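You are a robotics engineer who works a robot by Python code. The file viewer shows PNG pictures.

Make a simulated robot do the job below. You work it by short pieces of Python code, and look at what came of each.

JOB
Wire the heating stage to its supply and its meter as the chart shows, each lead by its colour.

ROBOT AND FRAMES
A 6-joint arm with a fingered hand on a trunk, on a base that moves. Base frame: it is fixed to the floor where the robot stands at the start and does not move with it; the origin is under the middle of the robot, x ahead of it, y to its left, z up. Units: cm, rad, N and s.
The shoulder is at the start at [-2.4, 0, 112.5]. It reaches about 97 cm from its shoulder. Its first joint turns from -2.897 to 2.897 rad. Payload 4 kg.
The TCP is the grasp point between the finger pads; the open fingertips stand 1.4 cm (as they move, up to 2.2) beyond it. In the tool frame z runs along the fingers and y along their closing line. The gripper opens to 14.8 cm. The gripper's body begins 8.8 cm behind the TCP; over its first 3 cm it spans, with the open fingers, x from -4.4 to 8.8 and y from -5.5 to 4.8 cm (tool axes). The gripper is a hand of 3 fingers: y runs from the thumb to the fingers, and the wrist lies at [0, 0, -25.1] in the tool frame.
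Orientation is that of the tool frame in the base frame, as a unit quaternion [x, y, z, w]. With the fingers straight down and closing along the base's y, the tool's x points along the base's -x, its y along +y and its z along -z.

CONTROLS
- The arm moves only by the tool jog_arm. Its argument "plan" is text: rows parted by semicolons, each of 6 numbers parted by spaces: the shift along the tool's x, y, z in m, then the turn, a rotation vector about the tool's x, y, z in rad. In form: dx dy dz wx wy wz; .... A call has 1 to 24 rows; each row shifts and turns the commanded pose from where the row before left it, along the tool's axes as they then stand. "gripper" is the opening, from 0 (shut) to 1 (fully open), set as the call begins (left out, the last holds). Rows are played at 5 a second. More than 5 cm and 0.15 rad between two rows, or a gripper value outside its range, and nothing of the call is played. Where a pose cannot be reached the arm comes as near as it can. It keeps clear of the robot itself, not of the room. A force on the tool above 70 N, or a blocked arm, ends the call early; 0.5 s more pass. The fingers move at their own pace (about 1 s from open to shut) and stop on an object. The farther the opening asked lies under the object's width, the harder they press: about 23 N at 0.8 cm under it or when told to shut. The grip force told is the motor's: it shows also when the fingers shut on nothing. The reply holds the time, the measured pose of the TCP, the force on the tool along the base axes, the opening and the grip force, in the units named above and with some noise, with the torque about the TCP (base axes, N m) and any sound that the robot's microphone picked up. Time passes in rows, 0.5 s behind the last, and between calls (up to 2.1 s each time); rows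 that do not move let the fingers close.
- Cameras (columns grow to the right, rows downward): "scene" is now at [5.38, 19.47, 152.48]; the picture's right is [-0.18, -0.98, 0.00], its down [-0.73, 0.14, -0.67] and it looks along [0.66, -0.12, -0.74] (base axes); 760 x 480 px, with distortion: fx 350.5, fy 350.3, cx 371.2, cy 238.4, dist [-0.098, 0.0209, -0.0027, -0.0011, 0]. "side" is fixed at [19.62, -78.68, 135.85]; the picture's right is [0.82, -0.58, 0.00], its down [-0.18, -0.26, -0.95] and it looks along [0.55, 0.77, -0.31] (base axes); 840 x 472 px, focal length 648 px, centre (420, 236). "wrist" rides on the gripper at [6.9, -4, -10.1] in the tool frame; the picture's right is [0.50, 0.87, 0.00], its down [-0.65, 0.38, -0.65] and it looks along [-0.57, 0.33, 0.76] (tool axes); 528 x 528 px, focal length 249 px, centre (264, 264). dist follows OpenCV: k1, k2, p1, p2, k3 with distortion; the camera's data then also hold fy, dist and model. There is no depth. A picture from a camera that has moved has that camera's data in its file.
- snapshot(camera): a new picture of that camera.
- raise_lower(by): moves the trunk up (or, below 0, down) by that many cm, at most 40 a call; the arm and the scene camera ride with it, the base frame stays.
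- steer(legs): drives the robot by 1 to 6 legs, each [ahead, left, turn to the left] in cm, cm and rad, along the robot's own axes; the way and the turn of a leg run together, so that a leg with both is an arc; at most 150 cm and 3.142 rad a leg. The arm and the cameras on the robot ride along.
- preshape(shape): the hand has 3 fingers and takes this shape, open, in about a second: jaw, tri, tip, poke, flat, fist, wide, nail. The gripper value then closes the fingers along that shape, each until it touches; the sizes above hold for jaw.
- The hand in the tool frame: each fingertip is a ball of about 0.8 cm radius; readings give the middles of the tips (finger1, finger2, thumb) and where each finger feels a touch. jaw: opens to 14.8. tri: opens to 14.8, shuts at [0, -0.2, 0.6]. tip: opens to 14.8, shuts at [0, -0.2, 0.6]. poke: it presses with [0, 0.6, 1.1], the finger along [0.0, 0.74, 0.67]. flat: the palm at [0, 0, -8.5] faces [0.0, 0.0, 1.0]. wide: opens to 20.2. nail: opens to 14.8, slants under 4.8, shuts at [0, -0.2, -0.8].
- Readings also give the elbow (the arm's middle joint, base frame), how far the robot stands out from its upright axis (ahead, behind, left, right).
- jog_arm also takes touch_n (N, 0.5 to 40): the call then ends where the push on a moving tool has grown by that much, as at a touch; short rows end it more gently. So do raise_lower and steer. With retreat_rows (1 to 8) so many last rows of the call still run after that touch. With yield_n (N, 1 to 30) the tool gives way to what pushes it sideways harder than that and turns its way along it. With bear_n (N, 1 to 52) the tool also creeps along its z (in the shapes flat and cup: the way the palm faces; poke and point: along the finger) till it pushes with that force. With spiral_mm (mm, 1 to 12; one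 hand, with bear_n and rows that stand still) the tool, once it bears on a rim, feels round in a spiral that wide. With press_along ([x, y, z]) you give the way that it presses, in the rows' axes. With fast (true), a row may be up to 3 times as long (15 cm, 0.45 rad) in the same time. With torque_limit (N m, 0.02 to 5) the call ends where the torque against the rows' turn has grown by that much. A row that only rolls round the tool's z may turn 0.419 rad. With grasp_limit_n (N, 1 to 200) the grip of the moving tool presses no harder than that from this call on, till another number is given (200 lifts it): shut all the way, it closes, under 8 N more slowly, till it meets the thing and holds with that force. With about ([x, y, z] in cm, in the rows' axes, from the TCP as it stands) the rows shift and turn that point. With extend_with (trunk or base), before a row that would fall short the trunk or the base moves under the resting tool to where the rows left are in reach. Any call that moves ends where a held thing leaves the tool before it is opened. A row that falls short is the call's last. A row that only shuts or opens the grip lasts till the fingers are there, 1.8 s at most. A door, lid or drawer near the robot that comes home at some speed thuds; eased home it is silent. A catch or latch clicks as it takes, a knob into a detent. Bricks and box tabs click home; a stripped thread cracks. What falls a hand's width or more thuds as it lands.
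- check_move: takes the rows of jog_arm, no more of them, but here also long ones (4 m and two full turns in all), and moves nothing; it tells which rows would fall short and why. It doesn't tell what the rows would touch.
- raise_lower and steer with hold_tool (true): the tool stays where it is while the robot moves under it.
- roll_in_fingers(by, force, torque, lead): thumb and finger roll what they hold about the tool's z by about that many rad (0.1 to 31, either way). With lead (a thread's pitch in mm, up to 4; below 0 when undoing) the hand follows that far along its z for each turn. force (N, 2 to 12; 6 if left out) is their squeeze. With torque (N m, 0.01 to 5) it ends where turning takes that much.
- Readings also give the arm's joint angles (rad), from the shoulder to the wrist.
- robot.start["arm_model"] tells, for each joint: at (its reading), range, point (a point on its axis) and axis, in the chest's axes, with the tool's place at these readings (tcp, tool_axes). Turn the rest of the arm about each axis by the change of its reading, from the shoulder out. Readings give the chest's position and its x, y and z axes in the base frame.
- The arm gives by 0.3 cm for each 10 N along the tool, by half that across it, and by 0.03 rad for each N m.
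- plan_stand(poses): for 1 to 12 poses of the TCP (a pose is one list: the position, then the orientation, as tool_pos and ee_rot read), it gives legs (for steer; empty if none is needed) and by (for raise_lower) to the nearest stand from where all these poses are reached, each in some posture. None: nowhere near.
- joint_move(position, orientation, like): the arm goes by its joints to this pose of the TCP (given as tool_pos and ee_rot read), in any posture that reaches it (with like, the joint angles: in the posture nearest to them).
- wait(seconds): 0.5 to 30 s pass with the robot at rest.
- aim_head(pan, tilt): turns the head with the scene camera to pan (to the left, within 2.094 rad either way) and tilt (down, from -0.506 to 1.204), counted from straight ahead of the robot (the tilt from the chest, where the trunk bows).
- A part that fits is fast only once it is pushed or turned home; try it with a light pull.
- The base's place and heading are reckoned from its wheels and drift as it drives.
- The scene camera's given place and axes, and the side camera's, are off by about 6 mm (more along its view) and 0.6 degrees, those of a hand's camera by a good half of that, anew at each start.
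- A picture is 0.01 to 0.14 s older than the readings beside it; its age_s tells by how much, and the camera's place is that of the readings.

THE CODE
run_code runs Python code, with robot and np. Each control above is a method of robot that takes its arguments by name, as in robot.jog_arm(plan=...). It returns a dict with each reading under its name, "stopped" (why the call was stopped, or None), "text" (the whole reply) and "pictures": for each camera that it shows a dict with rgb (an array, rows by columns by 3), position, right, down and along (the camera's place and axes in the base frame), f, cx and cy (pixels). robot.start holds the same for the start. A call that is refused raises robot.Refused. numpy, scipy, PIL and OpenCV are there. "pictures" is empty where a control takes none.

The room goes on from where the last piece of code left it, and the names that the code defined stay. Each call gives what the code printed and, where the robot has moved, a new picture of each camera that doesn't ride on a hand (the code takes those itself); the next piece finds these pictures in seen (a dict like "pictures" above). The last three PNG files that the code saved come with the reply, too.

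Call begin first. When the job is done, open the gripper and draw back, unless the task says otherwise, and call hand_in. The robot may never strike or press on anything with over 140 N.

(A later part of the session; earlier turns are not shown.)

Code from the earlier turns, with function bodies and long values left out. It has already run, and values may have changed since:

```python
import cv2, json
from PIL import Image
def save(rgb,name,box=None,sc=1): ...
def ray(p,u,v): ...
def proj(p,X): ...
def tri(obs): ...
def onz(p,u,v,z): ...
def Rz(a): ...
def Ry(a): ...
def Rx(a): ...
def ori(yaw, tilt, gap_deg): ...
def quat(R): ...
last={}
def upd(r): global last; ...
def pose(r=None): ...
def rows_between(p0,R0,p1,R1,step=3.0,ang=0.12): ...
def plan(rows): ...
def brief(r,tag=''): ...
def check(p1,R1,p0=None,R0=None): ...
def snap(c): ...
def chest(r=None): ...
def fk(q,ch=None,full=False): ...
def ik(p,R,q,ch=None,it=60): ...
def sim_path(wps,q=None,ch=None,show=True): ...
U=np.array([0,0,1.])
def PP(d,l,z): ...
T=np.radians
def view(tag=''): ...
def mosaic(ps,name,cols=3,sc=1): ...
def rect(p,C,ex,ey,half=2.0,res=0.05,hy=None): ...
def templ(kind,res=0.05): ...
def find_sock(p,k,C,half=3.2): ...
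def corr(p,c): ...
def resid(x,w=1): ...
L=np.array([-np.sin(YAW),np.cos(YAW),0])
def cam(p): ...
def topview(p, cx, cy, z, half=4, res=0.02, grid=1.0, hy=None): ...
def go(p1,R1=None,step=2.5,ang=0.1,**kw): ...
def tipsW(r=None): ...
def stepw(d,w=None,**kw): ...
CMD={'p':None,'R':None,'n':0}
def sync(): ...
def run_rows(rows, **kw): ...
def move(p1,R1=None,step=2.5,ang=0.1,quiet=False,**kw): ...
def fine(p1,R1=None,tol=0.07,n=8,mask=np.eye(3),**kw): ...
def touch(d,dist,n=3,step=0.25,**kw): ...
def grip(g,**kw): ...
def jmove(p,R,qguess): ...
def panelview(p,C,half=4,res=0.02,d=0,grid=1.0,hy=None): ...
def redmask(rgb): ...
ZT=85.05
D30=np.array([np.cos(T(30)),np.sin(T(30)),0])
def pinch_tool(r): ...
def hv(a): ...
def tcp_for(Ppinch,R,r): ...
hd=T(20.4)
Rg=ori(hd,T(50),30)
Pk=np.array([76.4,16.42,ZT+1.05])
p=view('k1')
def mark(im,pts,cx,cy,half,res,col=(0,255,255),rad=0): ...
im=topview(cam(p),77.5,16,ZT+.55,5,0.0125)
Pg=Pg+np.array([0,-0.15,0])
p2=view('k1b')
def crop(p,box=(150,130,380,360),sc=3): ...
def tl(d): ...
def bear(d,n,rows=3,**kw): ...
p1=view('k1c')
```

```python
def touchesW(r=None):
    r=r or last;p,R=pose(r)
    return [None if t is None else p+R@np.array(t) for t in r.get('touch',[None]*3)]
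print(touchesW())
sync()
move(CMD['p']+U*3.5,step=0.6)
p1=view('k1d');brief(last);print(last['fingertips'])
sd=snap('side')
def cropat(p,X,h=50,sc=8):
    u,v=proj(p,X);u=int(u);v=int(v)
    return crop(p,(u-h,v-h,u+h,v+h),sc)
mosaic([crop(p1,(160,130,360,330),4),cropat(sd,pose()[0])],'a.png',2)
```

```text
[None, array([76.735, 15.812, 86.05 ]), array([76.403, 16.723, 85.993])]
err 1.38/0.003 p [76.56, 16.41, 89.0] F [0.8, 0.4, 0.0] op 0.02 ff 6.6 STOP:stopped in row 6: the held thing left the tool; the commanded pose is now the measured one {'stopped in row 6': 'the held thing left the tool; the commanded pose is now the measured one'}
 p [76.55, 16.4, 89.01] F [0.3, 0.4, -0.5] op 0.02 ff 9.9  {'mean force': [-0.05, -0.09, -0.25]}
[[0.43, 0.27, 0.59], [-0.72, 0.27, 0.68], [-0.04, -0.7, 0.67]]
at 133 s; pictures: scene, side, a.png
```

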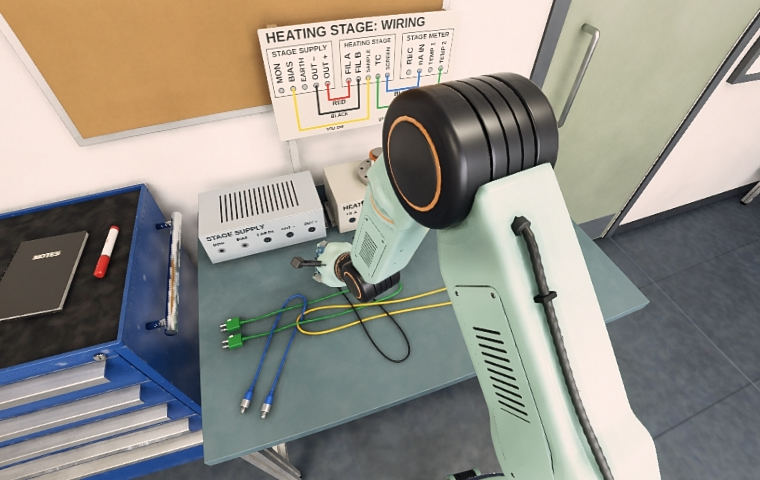

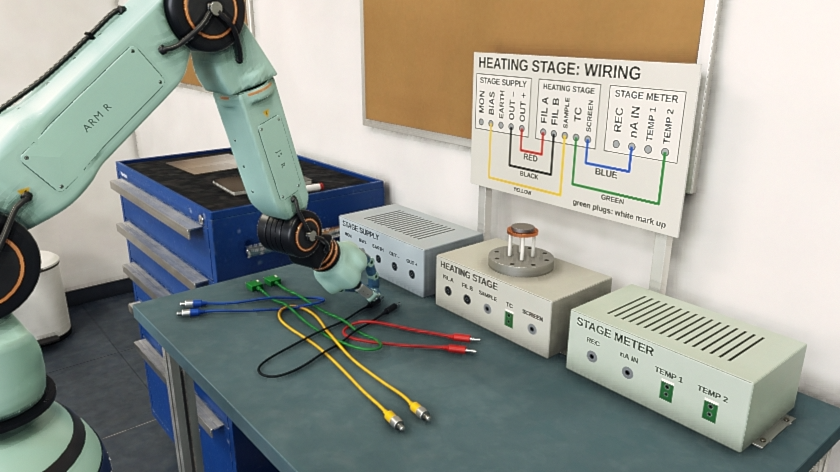

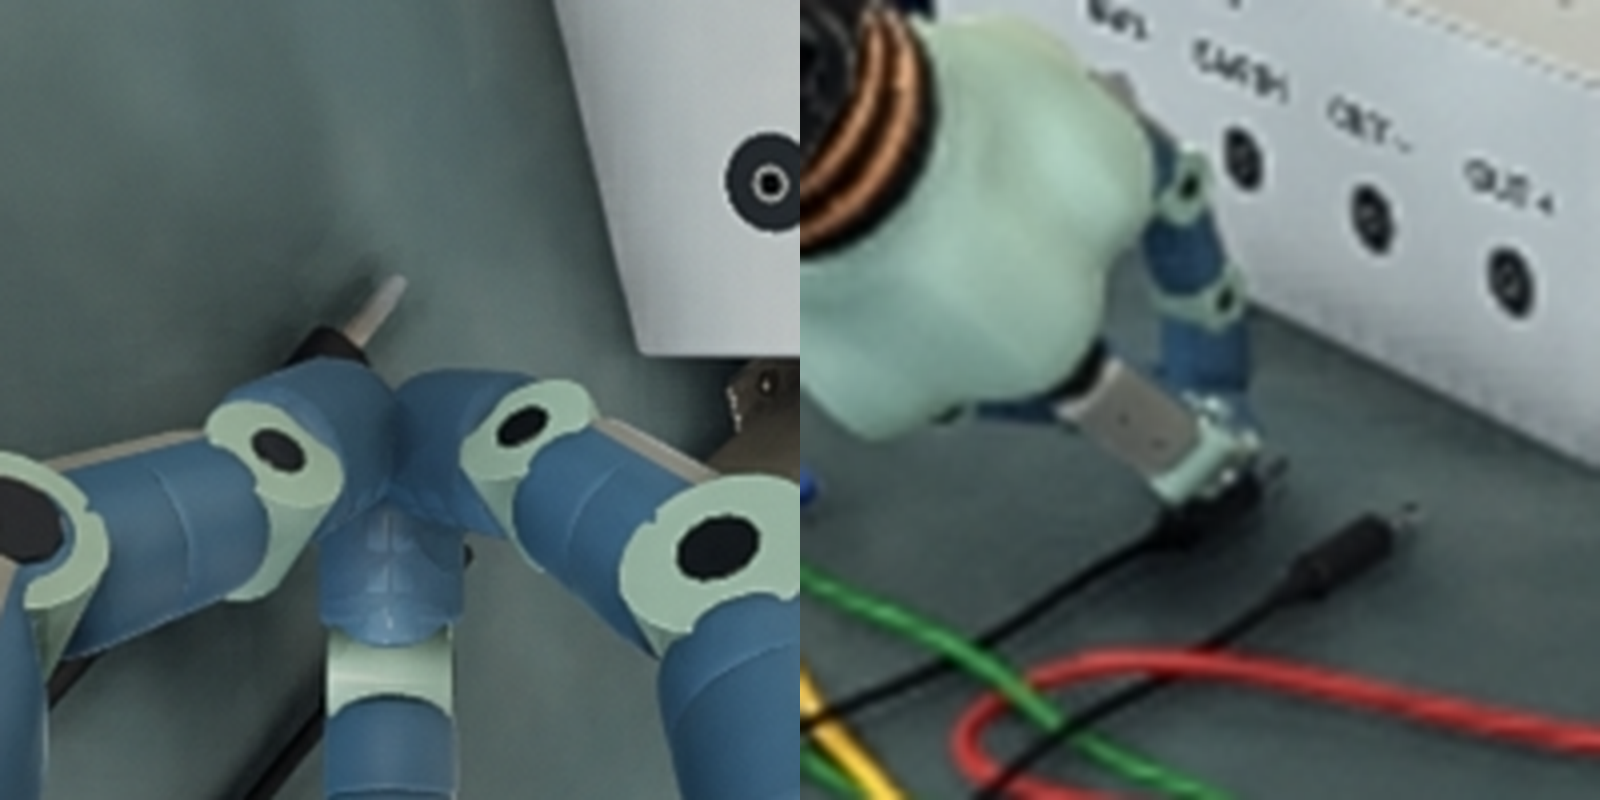

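```python
grip(0.2,grasp_limit_n=200)
move(Pg+U*2.8+L*0.0,Rg)
p=view('k1')
im=topview(cam(p),77.5,16,ZT+.6,5,0.0125)
mark(im,tipsW()[1:],77.5,16,5,0.0125,rad=1.05)
save(im,'a.png')
move(Pg+U*0.8,Rg)
r=touch(-U,1.6,n=3,step=0.2)
def rep(tag):
    r=upd(robot.wait(seconds=0.5))
    print(tag,'z %.2f op %.2f ff %.1f'%(r['tool_pos'][2],r['opening'],r['finger_force']),'F',r.get('mean force'),'\n    tips',r['fingertips'],'\n    touch',r.get('touch'),'\n    W',[None if t is None else t.round(2).tolist() for t in touchesW()],'tipz',tipsW()[:,2])
ims=[]
for g in (0.16,0.135,0.11,0.085):
    run_rows([[0]*6]*3,gripper=g)
    run_rows([[0]*6]*6,bear_n=4,press_along=tl(-U))
    rep(g);ims.append(crop(snap('wrist'),(180,160,340,320),4))
mosaic(ims,'b.png',2)
```

```text
grip p [76.55, 16.4, 89.01] F [0.1, -0.8, 0.1] op 2.93 ff 0.0  {'mean force': [0.39, -0.06, 0.15]}
   tips [[1.87, 1.15, 0.58], [-1.94, 1.18, 0.6], [0.05, -2.32, 0.64]]
err 0.16/0.004 p [76.51, 16.32, 90.1] F [-0.4, -0.5, 0.0] op 2.94 ff 0.0  
err 0.11/0.004 p [76.56, 16.33, 87.83] F [0.4, -0.5, 0.1] op 2.94 ff 0.0  
touch p [76.38, 16.38, 87.12] F [0.2, -0.9, 2.8] op 2.99 ff 0.0 STOP:stopped in row 6: the force on the tool changed by as much as was asked; the commanded pose now lies on the row's line, as far along as the tool got {'touch': [None, None, [-0.43, -2.31, 1.46]], 'stopped in row 6': "the force on the tool changed by as much as was asked; the commanded pose now lies on the row's line, as far along as the tool got"}
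0.16 z 86.98 op 2.45 ff 0.1 F [-0.73, 0.22, 4.31] 
    tips [[1.65, 0.89, 0.48], [-1.74, 0.87, 0.52], [0.03, -1.84, 0.51]] 
    touch [None, None, [-0.51, -2.12, 1.49]] 
    W [None, None, [76.1, 18.07, 84.88]] tipz [88.117 85.821 85.968]
0.135 z 86.94 op 2.02 ff 0.0 F [0.83, -0.3, 4.57] 
    tips [[1.55, 0.93, 0.56], [-1.58, 0.95, 0.64], [-0.02, -1.81, 0.56]] 
    touch [None, None, [-0.52, -1.87, 1.5]] 
    W [None, None, [76.26, 17.86, 84.92]] tipz [87.979 85.842 85.874]
0.11 z 86.78 op 1.63 ff 0.1 F [0.69, -0.53, 5.5] 
    tips [[1.31, 0.71, 0.57], [-1.43, 0.8, 0.65], [-0.04, -1.69, 0.55]] 
    touch [None, None, [-0.48, -1.69, 1.58]] 
    W [None, None, [76.43, 17.67, 84.8]] tipz [87.564 85.719 85.752]
0.085 z 86.79 op 1.26 ff 0.0 F [0.45, -1.01, 3.91] 
    tips [[1.22, 0.74, 0.58], [-1.15, 0.65, 0.63], [-0.03, -1.42, 0.59]] 
    touch [None, None, [-0.54, -1.49, 1.51]] 
    W [None, None, [76.46, 17.35, 84.89]] tipz [87.519 85.872 85.846]
at 150 s; pictures: scene, side, a.png, b.png
```

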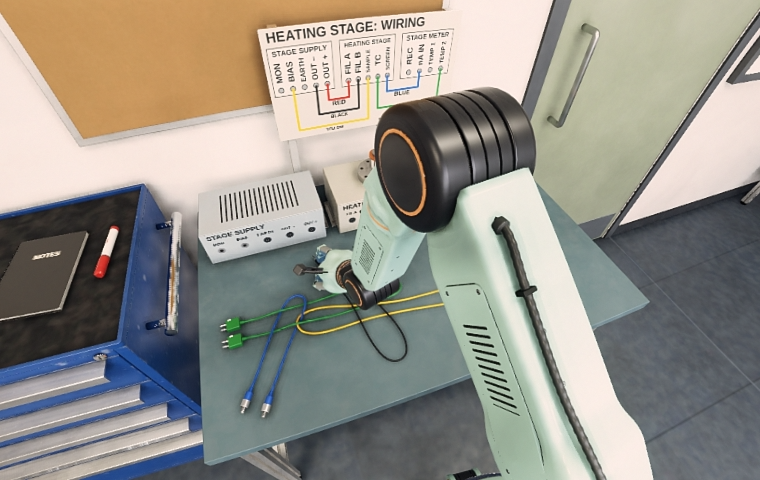

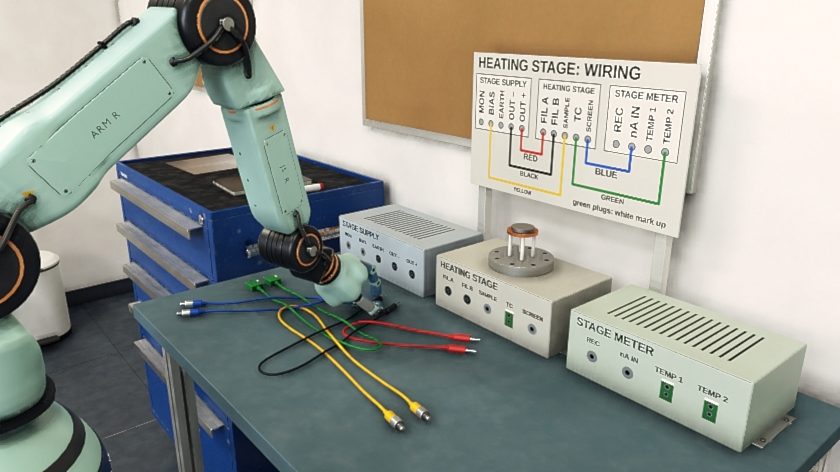

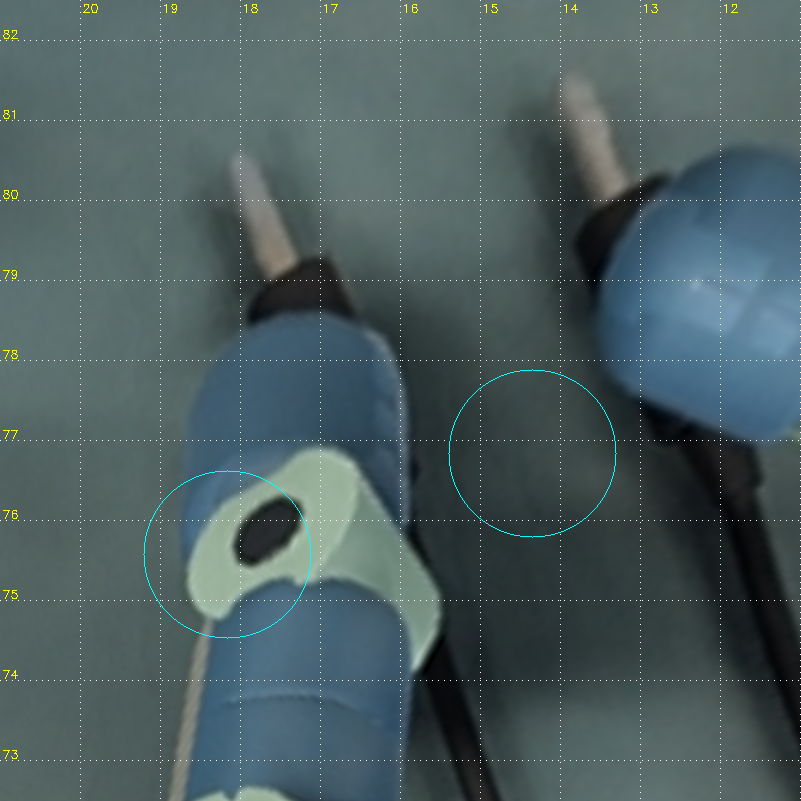

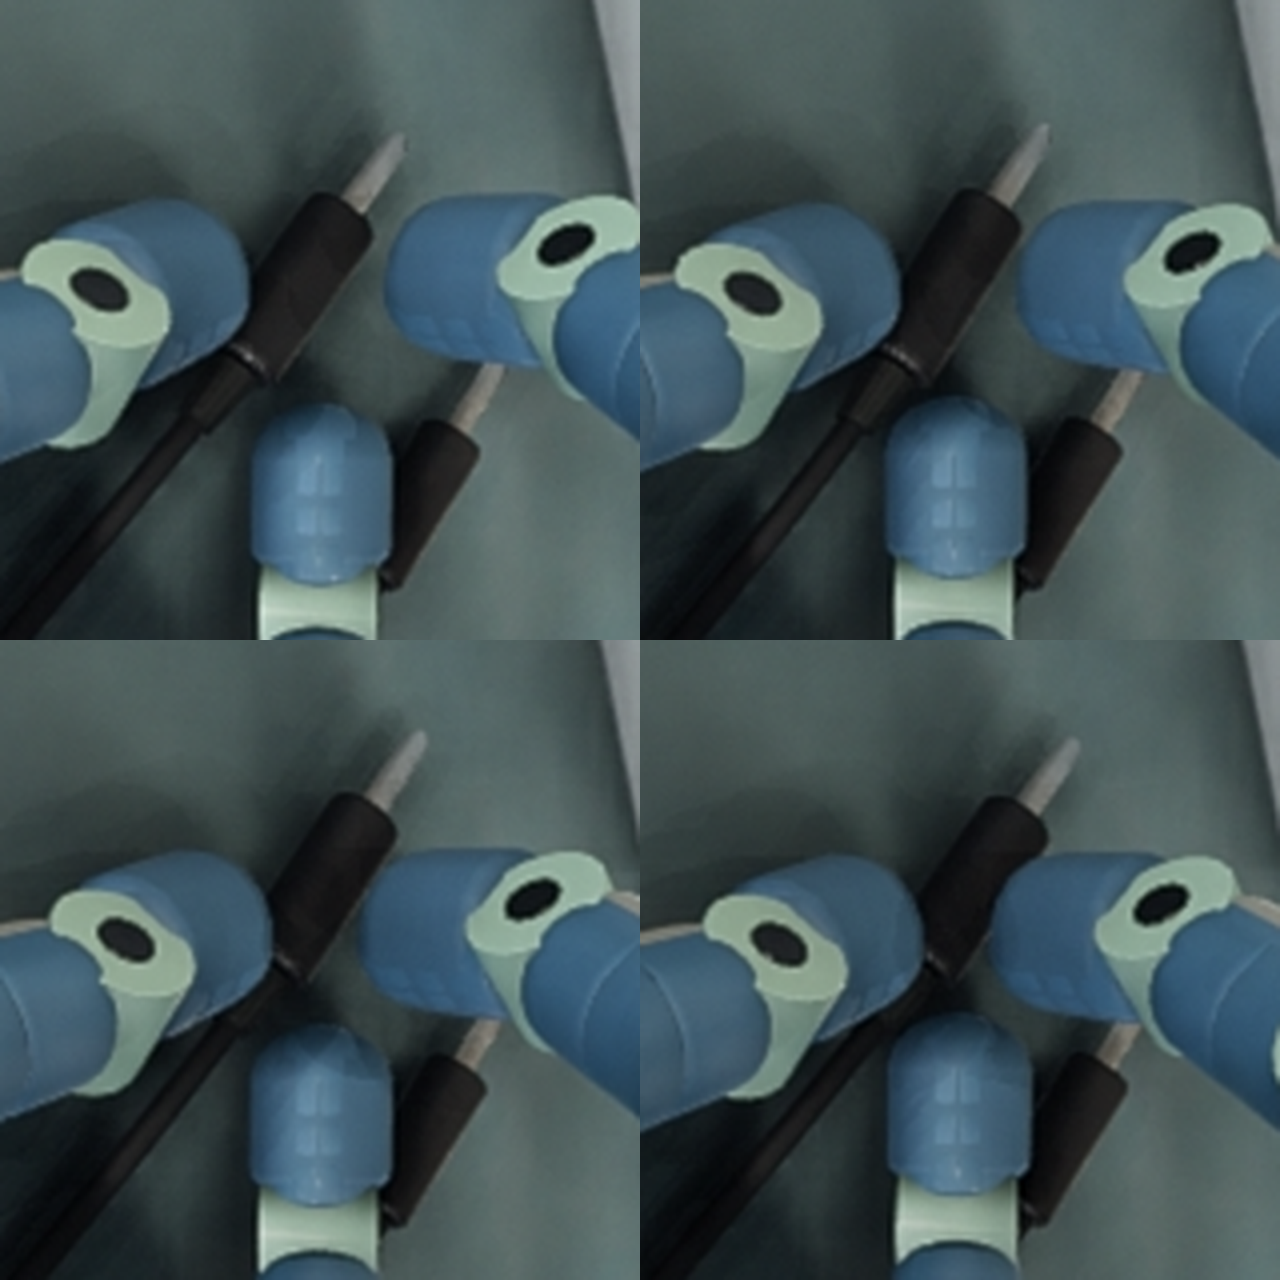

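```python
sync()
p0=pose()[0]
move(p0+U*0.3,gripper=0.13)
move(p0+U*0.3+hv(hd)*0.6+hv(hd+np.pi/2)*0.15)
ims=[]
run_rows([[0]*6]*8,bear_n=10,press_along=tl(-U));rep('10N')
for g in (0.1,0.07,0.04):
    run_rows([[0]*6]*3,gripper=g)
    run_rows([[0]*6]*6,bear_n=6,press_along=tl(-U))
    rep(g);ims.append(crop(snap('wrist'),(180,160,340,320),4))
mosaic(ims,'b.png',2)
```

```text
err 0.10/0.000 p [76.54, 16.25, 87.05] F [0.5, -0.7, 3.5] op 1.97 ff 0.0  {'touch': [None, None, [-0.44, -2.05, 1.53]]}
err 0.20/0.003 p [76.77, 16.6, 87.15] F [-1.9, -0.1, 4.3] op 2.05 ff 0.0  {'touch': [None, None, [-0.5, -2.22, 1.59]]}
10N z 86.83 op 2.07 ff 0.1 F [-0.83, 1.75, 9.37] 
    tips [[1.56, 0.9, 0.66], [-1.48, 0.92, 0.62], [0.05, -1.66, 0.47]] 
    touch [None, [-2.21, 0.86, 1.05], [-0.52, -1.84, 1.41]] 
    W [None, [77.47, 14.96, 85.01], [76.7, 18.06, 84.88]] tipz [87.799 85.795 85.93 ]
0.1 z 86.55 op 1.42 ff 0.5 F [0.17, -0.24, 4.94] 
    tips [[1.14, 0.61, 0.55], [-1.0, 0.67, 0.48], [-0.03, -1.23, 0.45]] 
    touch [None, [-1.73, 0.53, 1.06], [-0.55, -1.27, 1.19]] 
    W [None, [77.46, 15.44, 84.92], [76.88, 17.51, 84.93]] tipz [87.194 85.835 85.769]
0.07 z 86.56 op 1.01 ff 0.0 F [-1.32, 0.14, 5.53] 
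    tips [[1.1, 0.46, 0.4], [-0.86, 0.68, 0.52], [-0.02, -1.02, 0.46]] 
    touch [None, [-0.72, -0.06, 0.72], [-0.4, -0.98, 1.25]] 
    W [None, [77.14, 16.45, 85.6], [77.08, 17.44, 85.12]] tipz [87.215 85.919 85.859]
0.04 z 86.58 op 0.34 ff 0.6 F [-1.07, -0.1, 7.04] 
    tips [[0.68, 0.37, 0.61], [-0.67, 0.76, 0.58], [0.12, -0.94, 0.51]] 
    touch [[0.51, 0.21, 1.22], [-0.55, 0.07, 0.78], [-0.43, -0.68, 1.08]] 
    W [[78.07, 17.1, 86.23], [77.31, 16.38, 85.74], [77.12, 17.06, 85.34]] tipz [86.789 86.056 85.974]
at 163 s; pictures: scene, side, b.png
```

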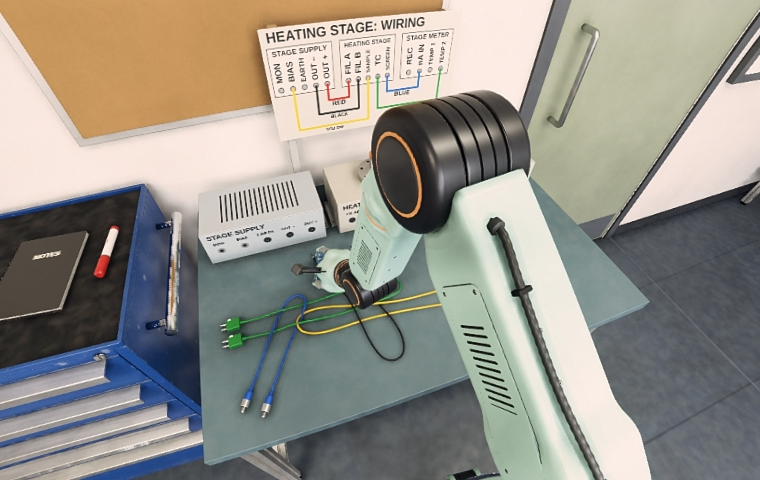

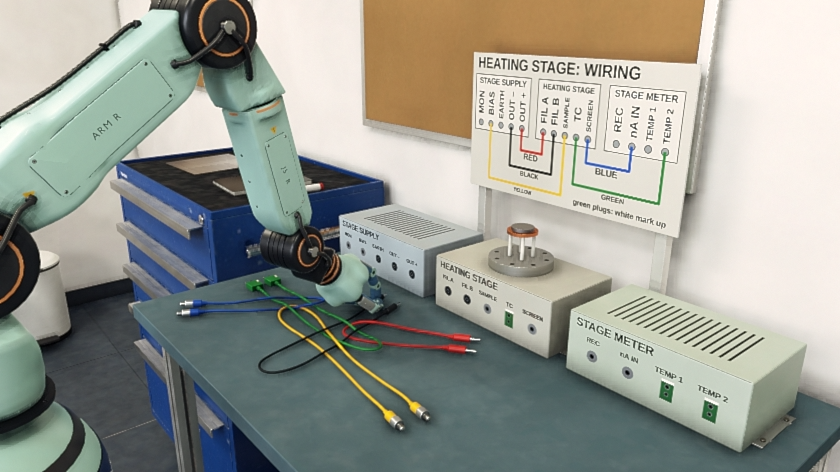

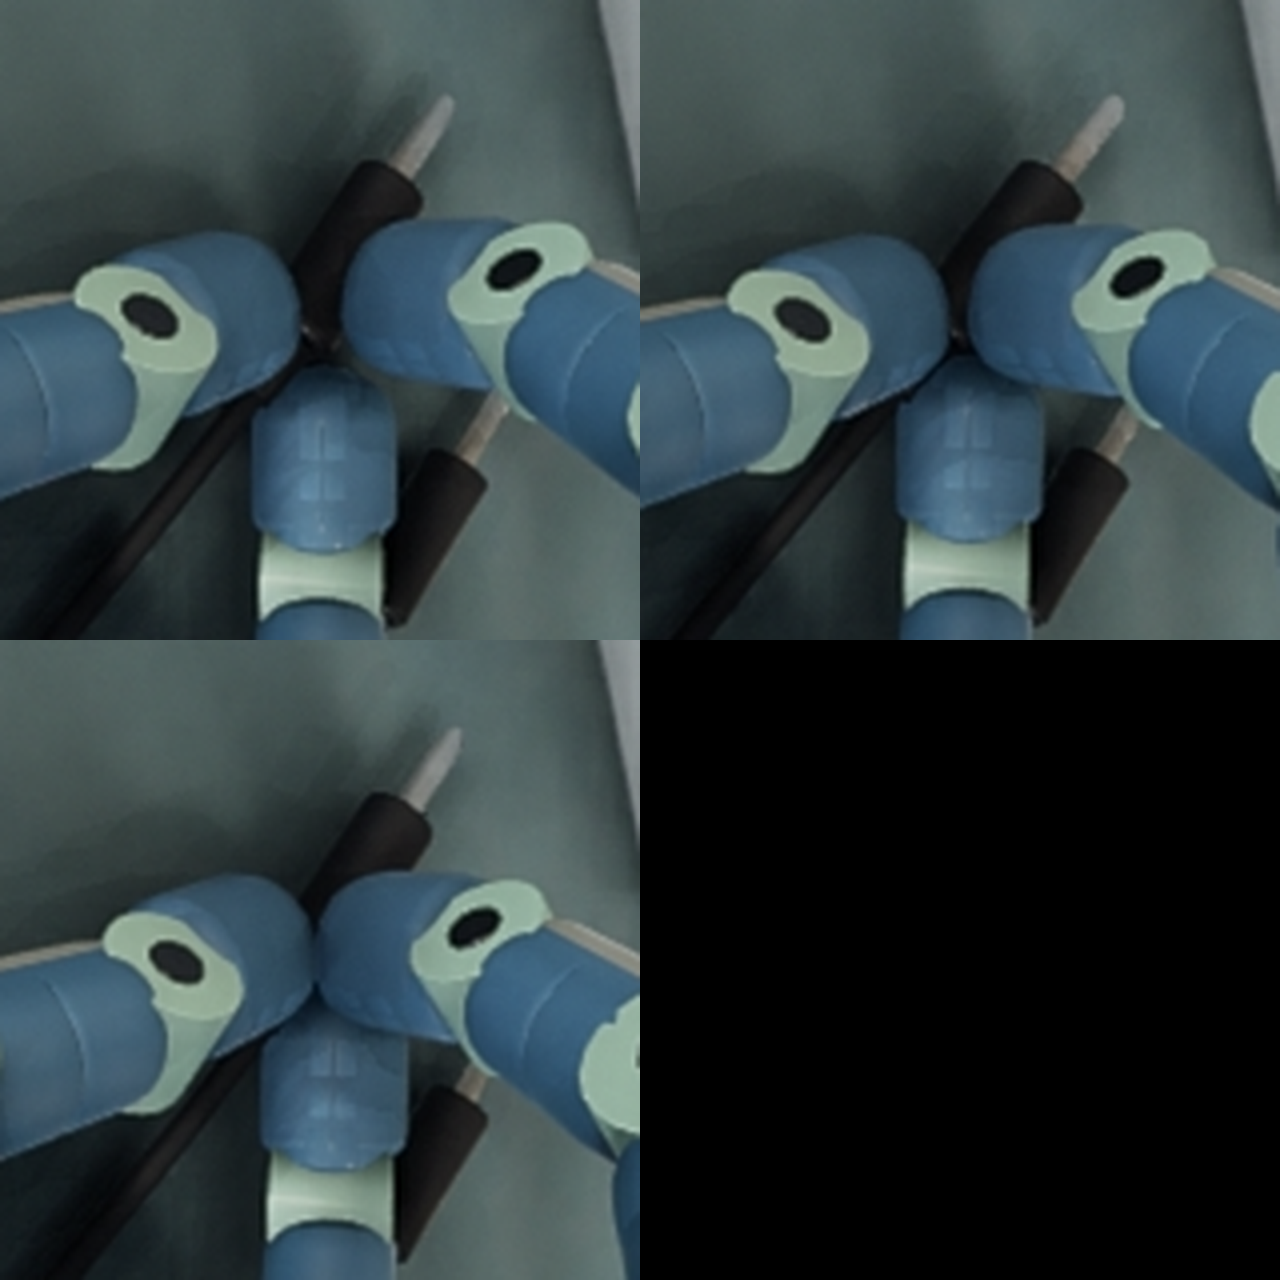

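```python
def sideview(p,C,hdg,half=4,res=0.01,hy=2.5,grid=1.0):
    # vertical plane through C along heading; right = forward, grid about C
    im=rect(p,C,hv(hdg),-U,half,res,hy).copy()
    for g in np.arange(-int(half),half,grid):
        i=int(round((g+half)/res));im[::6,min(i,im.shape[1]-1)]=255;cv2.putText(im,'%g'%g,(i+2,12),0,0.4,(255,255,0))
    for g in np.arange(np.ceil(C[2]-hy),C[2]+hy,grid):
        j=int(round((C[2]+hy-g)/res));im[min(j,im.shape[0]-1),::6]=255;cv2.putText(im,'%g'%g,(2,j-2),0,0.4,(255,255,0))
    return im
def pinchW():
    t=tipsW();return (t[1]+t[2])/2
ims=[]
p=view();print(pinchW());ims.append(sideview(cam(p),pinchW()+hv(hd)*1,hd))
sync()
for i in range(3):
    move(CMD['p']+U*0.4,step=0.2)
    rep(i);p=view();ims.append(sideview(cam(p),pinchW()+hv(hd)*1,hd))
mosaic(ims,'a.png',2)
```

```text
[77.136 16.608 86.015]
err 0.28/0.007 p [76.9, 16.52, 86.71] F [-0.1, 0.3, 1.1] op 0.34 ff 0.6  {'touch': [None, [-0.59, -0.01, 0.86], [-0.39, -0.62, 0.82]]}
0 z 86.72 op 0.34 ff 0.6 F [-0.48, 0.12, 0.82] 
    tips [[0.68, 0.37, 0.61], [-0.78, 0.65, 0.71], [0.04, -1.04, 0.62]] 
    touch [None, [-0.66, -0.09, 0.88], [-0.4, -0.53, 0.87]] 
    W [None, [77.25, 16.38, 85.68], [77.07, 16.86, 85.69]] tipz [86.924 85.997 85.95 ]
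err 0.25/0.002 p [77.0, 16.77, 87.19] F [0.3, -0.3, -0.2] op 0.59 ff 0.0 STOP:stopped in row 2: the held thing left the tool; the commanded pose is now the measured one {'stopped in row 2': 'the held thing left the tool; the commanded pose is now the measured one'}
1 z 87.18 op 0.59 ff 0.0 F [-0.11, 0.16, 0.38] 
    tips [[0.84, 0.55, 0.6], [-0.98, 0.63, 0.65], [0.01, -1.05, 0.65]] 
    touch None 
    W [None, None, None] tipz [87.566 86.354 86.367]
err 0.14/0.000 p [76.99, 16.65, 87.51] F [-1.1, 0.1, 0.4] op 0.59 ff 0.1  
2 z 87.50 op 0.59 ff 0.0 F [-0.02, 0.01, 0.09] 
    tips [[0.84, 0.55, 0.6], [-0.98, 0.63, 0.65], [0.01, -1.05, 0.65]] 
    touch None 
    W [None, None, None] tipz [87.886 86.674 86.687]
at 169 s; pictures: scene, side, a.png
```

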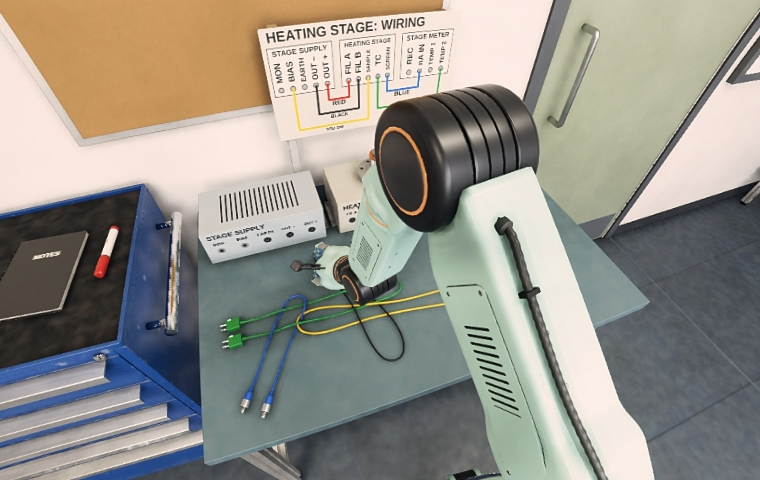

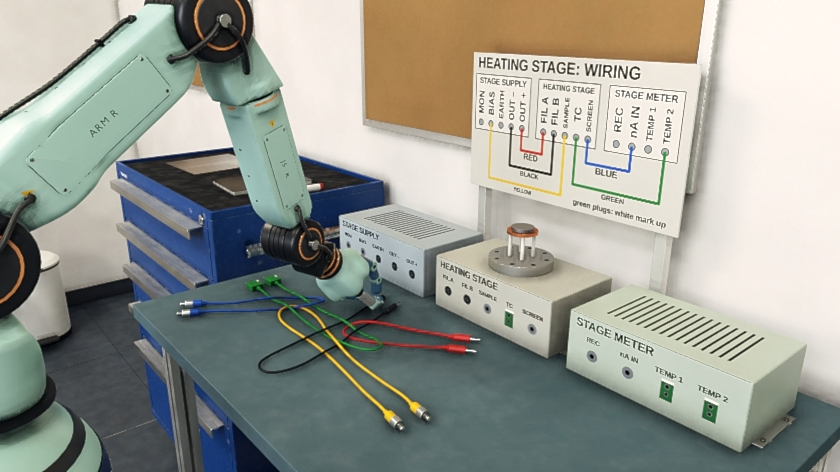

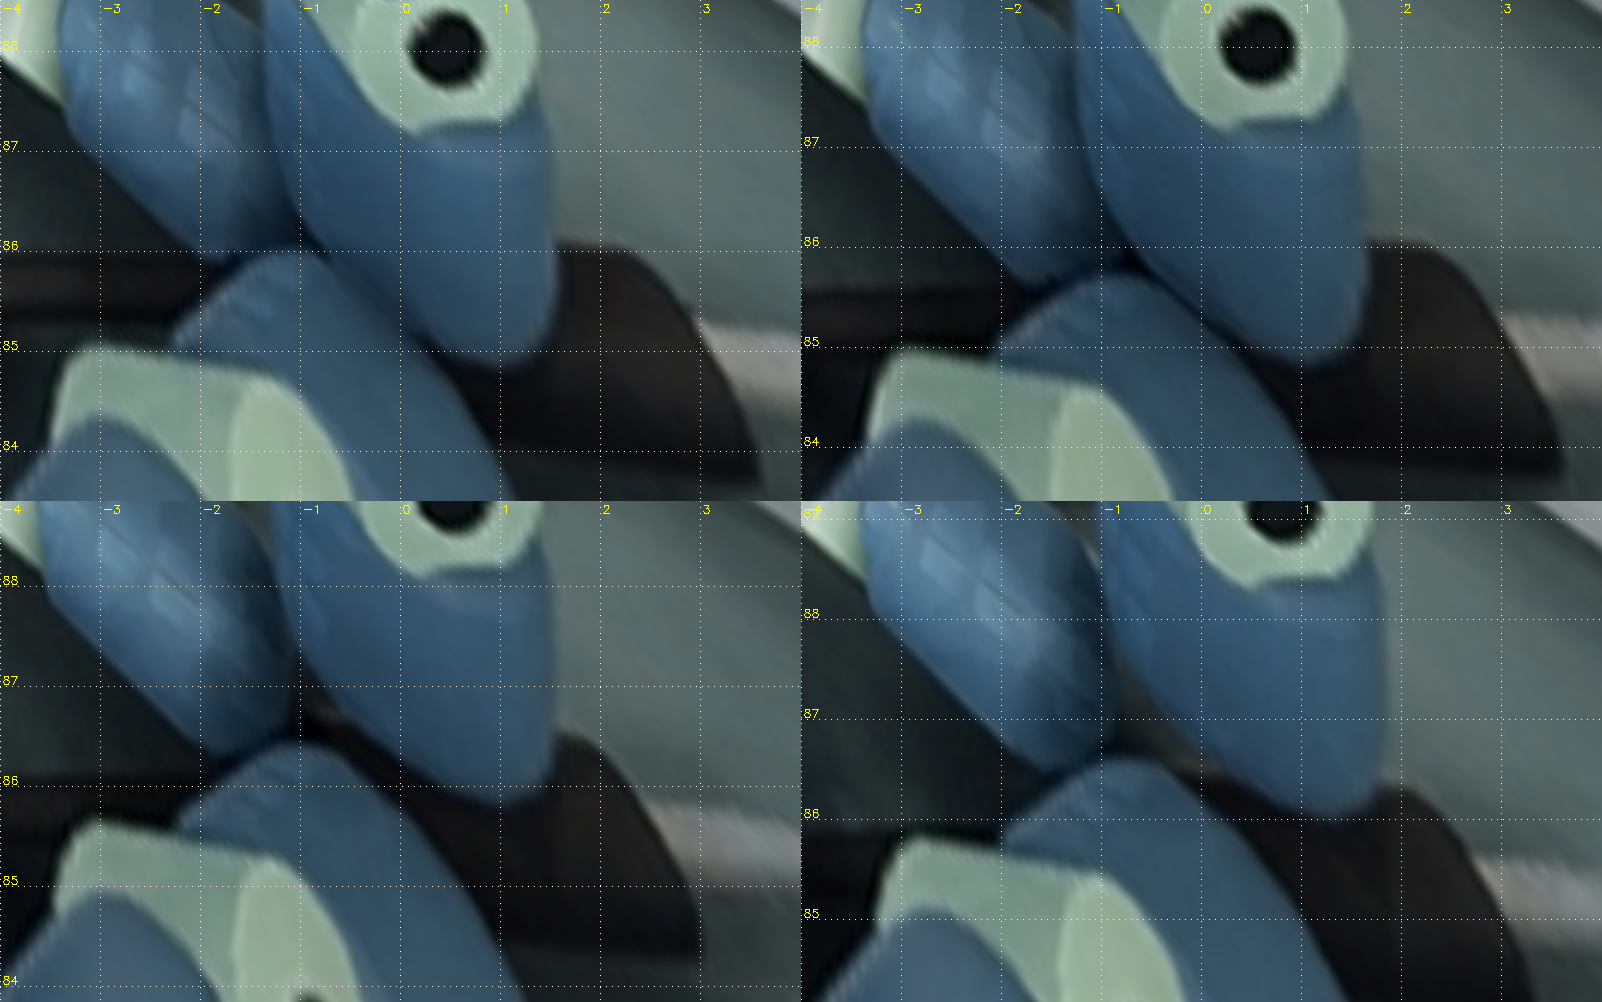

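```python
move(CMD['p']+U*3.5-hv(hd)*1.5,gripper=0.4)
p=view('k1')
im=topview(cam(p),78.5,16,ZT+.6,5,0.0125)
save(im,'a.png')
```

```text
err 0.07/0.000 p [75.65, 16.2, 91.02] F [0.2, 0.9, -0.6] op 5.88 ff 0.0
at 170 s; pictures: scene, side, a.png
```

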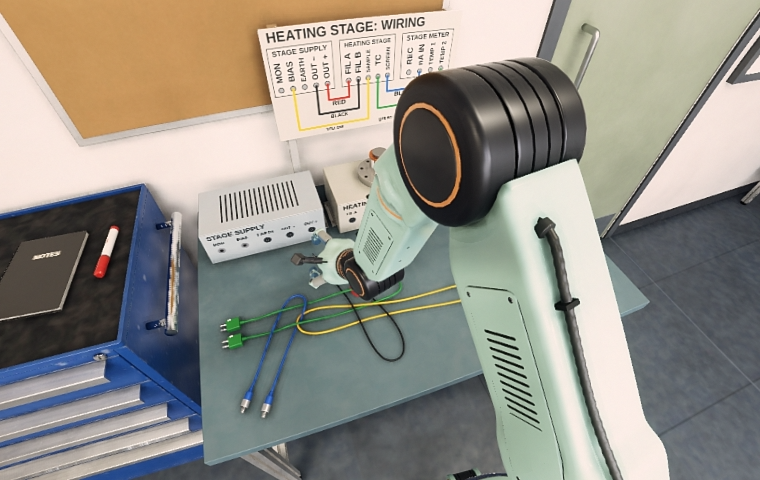

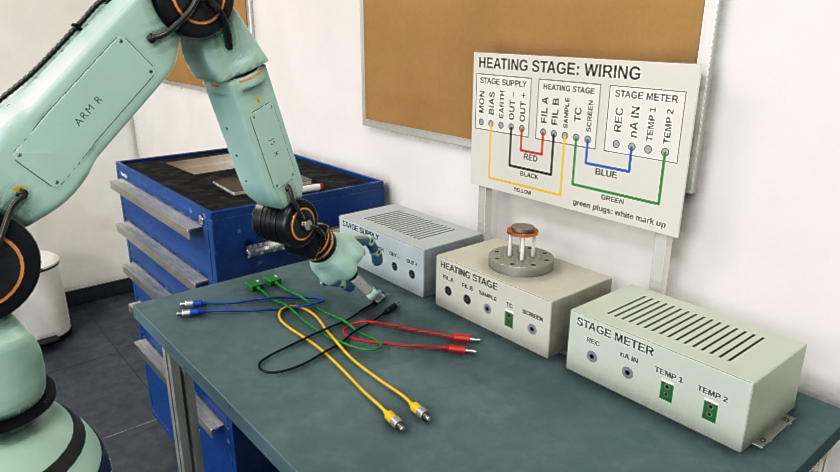

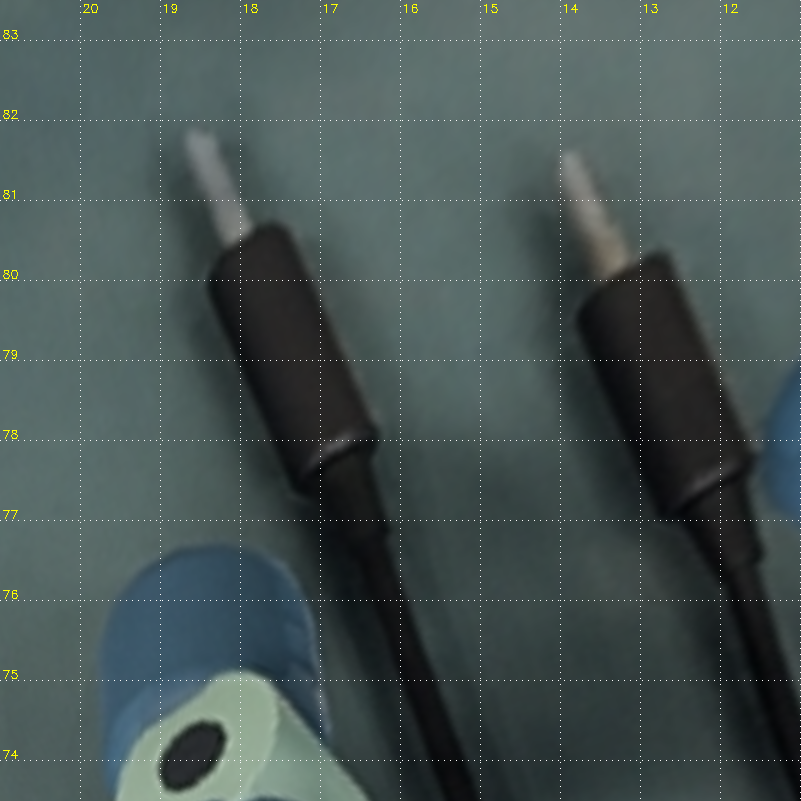

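```python
hd=T(22);Rg=ori(hd,T(50),30)
Pk=np.array([78.55,17.18,85.9])
Pg=tcp_for(Pk,Rg,1.3);print(Pg)
move(Pg+U*3,Rg,gripper=0.18)
move(Pg+U*0.9,Rg);fine(Pg+U*0.9,Rg,tol=0.1,mask=np.diag([1,1,0]))
run_rows([[0]*6]*8,bear_n=4,press_along=tl(-U));rep('down')
ims=[]
for g in (0.12,0.09,0.06,0.03):
    run_rows([[0]*6]*3,gripper=g)
    rep(g)
    if g>0.08:
        run_rows([[0]*6]*6,bear_n=5,press_along=tl(-U))
        rep('  bear')
    ims.append(crop(snap('wrist'),(180,160,340,320),4))
mosaic(ims,'b.png',2)
```

```text
[78.547 17.179 86.751]
err 0.16/0.002 p [78.56, 17.08, 89.63] F [-0.6, -0.3, 0.8] op 2.88 ff 0.2  
err 0.14/0.005 p [78.62, 17.16, 87.77] F [0.5, -0.4, -0.4] op 2.83 ff 0.1  
fine 0 [ 0.073 -0.019  0.119]
down z 87.16 op 2.69 ff 0.1 F [0.12, 0.32, -0.24] 
    tips [[1.84, 1.13, 0.61], [-1.82, 1.01, 0.62], [0.0, -2.11, 0.58]] 
    touch None 
    W [None, None, None] tipz [88.422 85.942 85.978]
0.12 z 87.17 op 1.76 ff 0.0 F [-0.37, -0.12, 0.43] 
    tips [[1.61, 0.82, 0.61], [-1.39, 0.73, 0.62], [-0.02, -1.68, 0.64]] 
    touch None 
    W [None, None, None] tipz [88.161 86.13  86.101]
  bear z 86.91 op 1.84 ff 0.1 F [0.04, -0.1, 5.31] 
    tips [[1.61, 0.82, 0.61], [-1.51, 0.78, 0.63], [0.03, -1.64, 0.48]] 
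    touch [None, None, [-0.5, -1.74, 1.36]] 
    W [None, None, [78.21, 18.45, 85.04]] tipz [87.909 85.8   85.994]
0.09 z 86.79 op 1.41 ff 3.2 F [0.44, -0.86, 2.87] 
    tips [[0.96, 0.55, 0.36], [-0.98, 0.81, 0.39], [-0.01, -1.34, 0.5]] 
    touch [None, [-0.91, 0.19, 0.62], [-0.43, -0.84, 0.69]] 
    W [None, [78.72, 16.52, 85.86], [78.29, 17.56, 85.74]] tipz [87.41  86.2   85.948]
  bear z 86.67 op 1.43 ff 3.9 F [0.27, -0.26, 4.7] 
    tips [[0.82, 0.54, 0.35], [-0.98, 0.81, 0.39], [-0.05, -1.22, 0.46]] 
    touch [None, [-0.87, 0.2, 0.5], [-0.4, -0.96, 0.75]] 
    W [None, [78.65, 16.56, 85.85], [78.26, 17.74, 85.55]] tipz [87.199 86.08  85.874]
0.06 z 86.70 op 1.36 ff 13.9 F [0.28, -0.57, 4.45] 
    tips [[0.33, 0.2, 0.08], [-0.92, 0.75, 0.45], [0.07, -1.03, 0.43]] 
    touch [[-0.07, -0.03, 0.45], [-0.78, 0.23, 0.51], [-0.29, -0.74, 0.5]] 
    W [[78.74, 17.22, 86.35], [78.71, 16.59, 85.94], [78.26, 17.57, 85.9]] tipz [86.945 86.089 86.075]
0.03 z 86.81 op 1.27 ff 22.9 F [0.18, -0.38, 5.96] 
    tips [[0.12, -0.01, -0.05], [-0.92, 0.75, 0.45], [0.02, -1.04, 0.37]] 
    touch [[-0.14, -0.11, 0.62], [-0.79, 0.21, 0.75], [-0.22, -0.45, 0.46]] 
    W [[78.92, 17.14, 86.28], [79.0, 16.52, 85.89], [78.56, 17.27, 86.2]] tipz [86.918 86.199 86.186]
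at 185 s; pictures: scene, side, b.png
```

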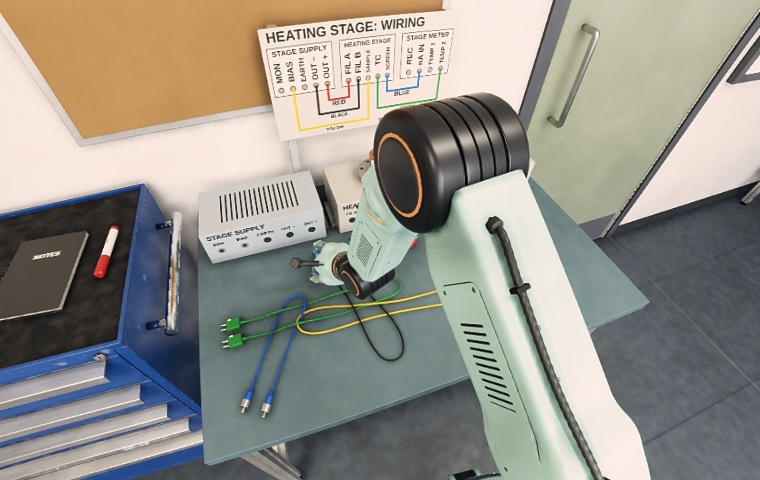

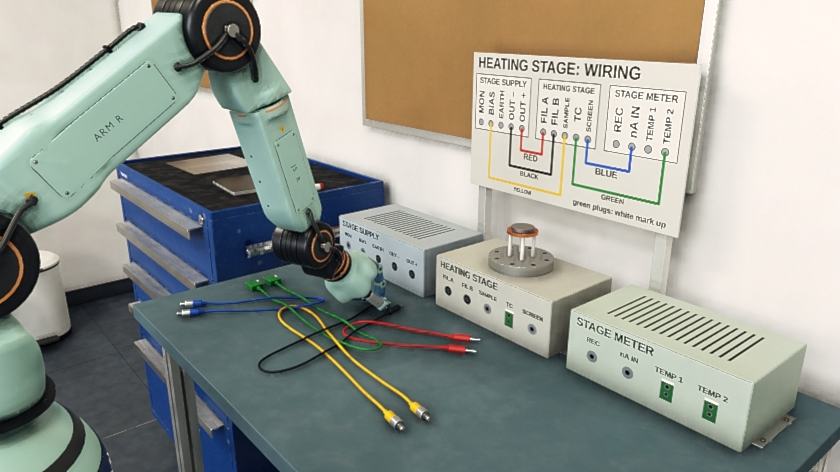

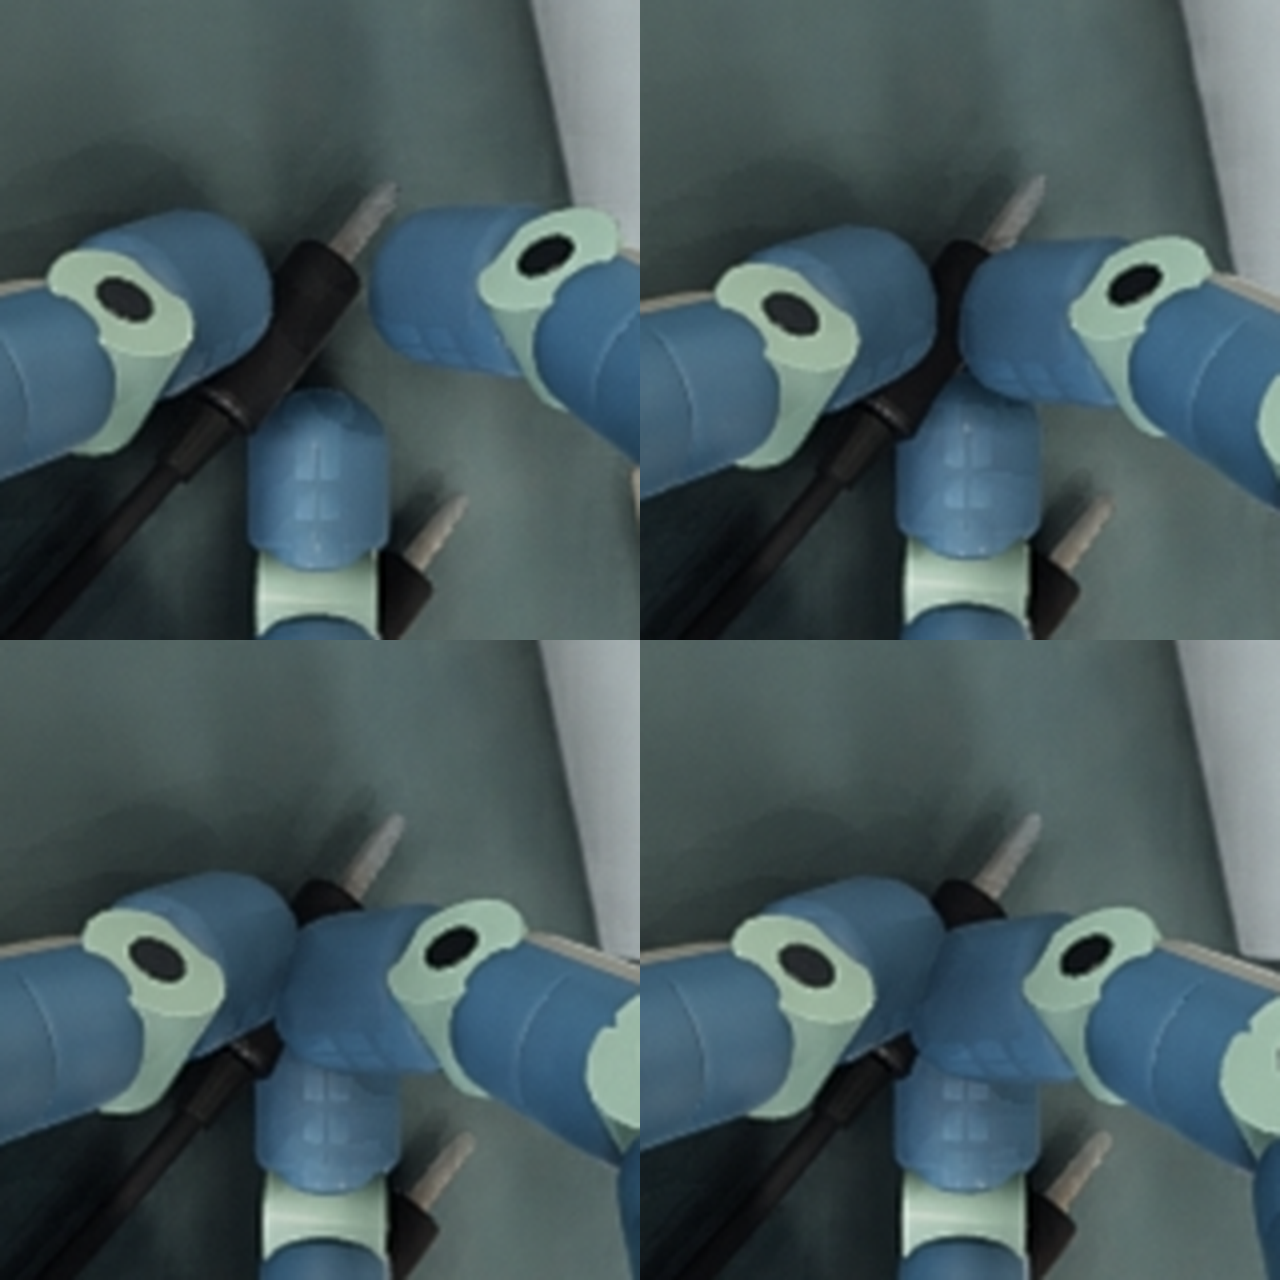

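```python
ims=[]
run_rows([[0]*6]*3,gripper=0.12)
run_rows([[0]*6]*8,bear_n=9,press_along=tl(-U));rep('down')
run_rows([[0]*6]*4,gripper=0.085);rep('closed')
ims.append(crop(snap('wrist'),(180,160,340,320),4))
for i in range(3):
    move(CMD['p']+U*(0.5,0.7,2)[i],step=0.25)
    rep(i);ims.append(crop(snap('wrist'),(180,160,340,320),4))
mosaic(ims,'b.png',2)
```

```text
down z 86.55 op 1.67 ff 0.1 F [-1.57, 0.95, 8.9] 
    tips [[0.33, 0.2, 0.05], [-1.11, 0.74, 0.55], [0.06, -1.22, 0.41]] 
    touch [[0.1, 0.03, 0.84], [-1.12, 0.25, 0.56], [-0.44, -0.73, 0.55]] 
    W [[79.34, 17.35, 86.09], [78.88, 16.3, 85.54], [78.49, 17.42, 85.62]] tipz [86.815 85.744 85.859]
closed z 86.49 op 1.57 ff 8.5 F [-1.67, 0.64, 8.02] 
    tips [[0.54, 0.32, 0.17], [-0.97, 0.82, 0.36], [0.02, -1.08, 0.3]] 
    touch [[0.35, 0.22, 1.0], [-0.81, 0.15, 0.52], [-0.35, -0.77, 0.5]] 
    W [[79.65, 17.45, 86.17], [78.89, 16.58, 85.68], [78.45, 17.51, 85.64]] tipz [86.865 85.929 85.896]
err 0.13/0.007 p [78.55, 17.11, 86.99] F [0.2, 0.2, 0.4] op 1.57 ff 4.4  {'touch': [None, [-1.04, -0.04, 0.59], [-0.46, -0.91, 0.58]]}
0 z 87.02 op 1.34 ff 3.1 F [0.08, -0.24, -0.05] 
    tips [[0.8, 0.56, 0.35], [-1.22, 0.63, 0.52], [-0.04, -1.28, 0.44]] 
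    touch [None, [-1.06, -0.04, 0.66], [-0.51, -0.93, 0.62]] 
    W [None, [78.64, 16.62, 85.88], [78.23, 17.58, 85.93]] tipz [87.541 86.115 86.222]
err 0.11/0.003 p [78.57, 17.09, 87.6] F [-0.4, -0.4, 0.3] op 1.21 ff 1.5  {'touch': [None, [-1.05, -0.04, 0.69], [-0.5, -0.91, 0.69]]}
1 z 87.61 op 1.29 ff 0.0 F [-0.42, 0.18, -0.31] 
    tips [[1.08, 0.67, 0.53], [-1.23, 0.69, 0.62], [-0.04, -1.41, 0.47]] 
    touch None 
    W [None, None, None] tipz [88.243 86.657 86.744]
err 2.05/0.002 p [78.58, 17.09, 87.61] F [-0.3, -0.3, -0.3] op 1.12 ff 0.1 STOP:stopped in row 1: the held thing left the tool; the commanded pose is now the measured one {'stopped in row 1': 'the held thing left the tool; the commanded pose is now the measured one'}
2 z 87.61 op 1.12 ff 0.0 F [0.15, -0.22, 0.32] 
    tips [[1.15, 0.66, 0.64], [-1.23, 0.69, 0.62], [-0.02, -1.38, 0.52]] 
    touch None 
    W [None, None, None] tipz [88.215 86.657 86.736]
at 195 s; pictures: scene, side, b.png
```

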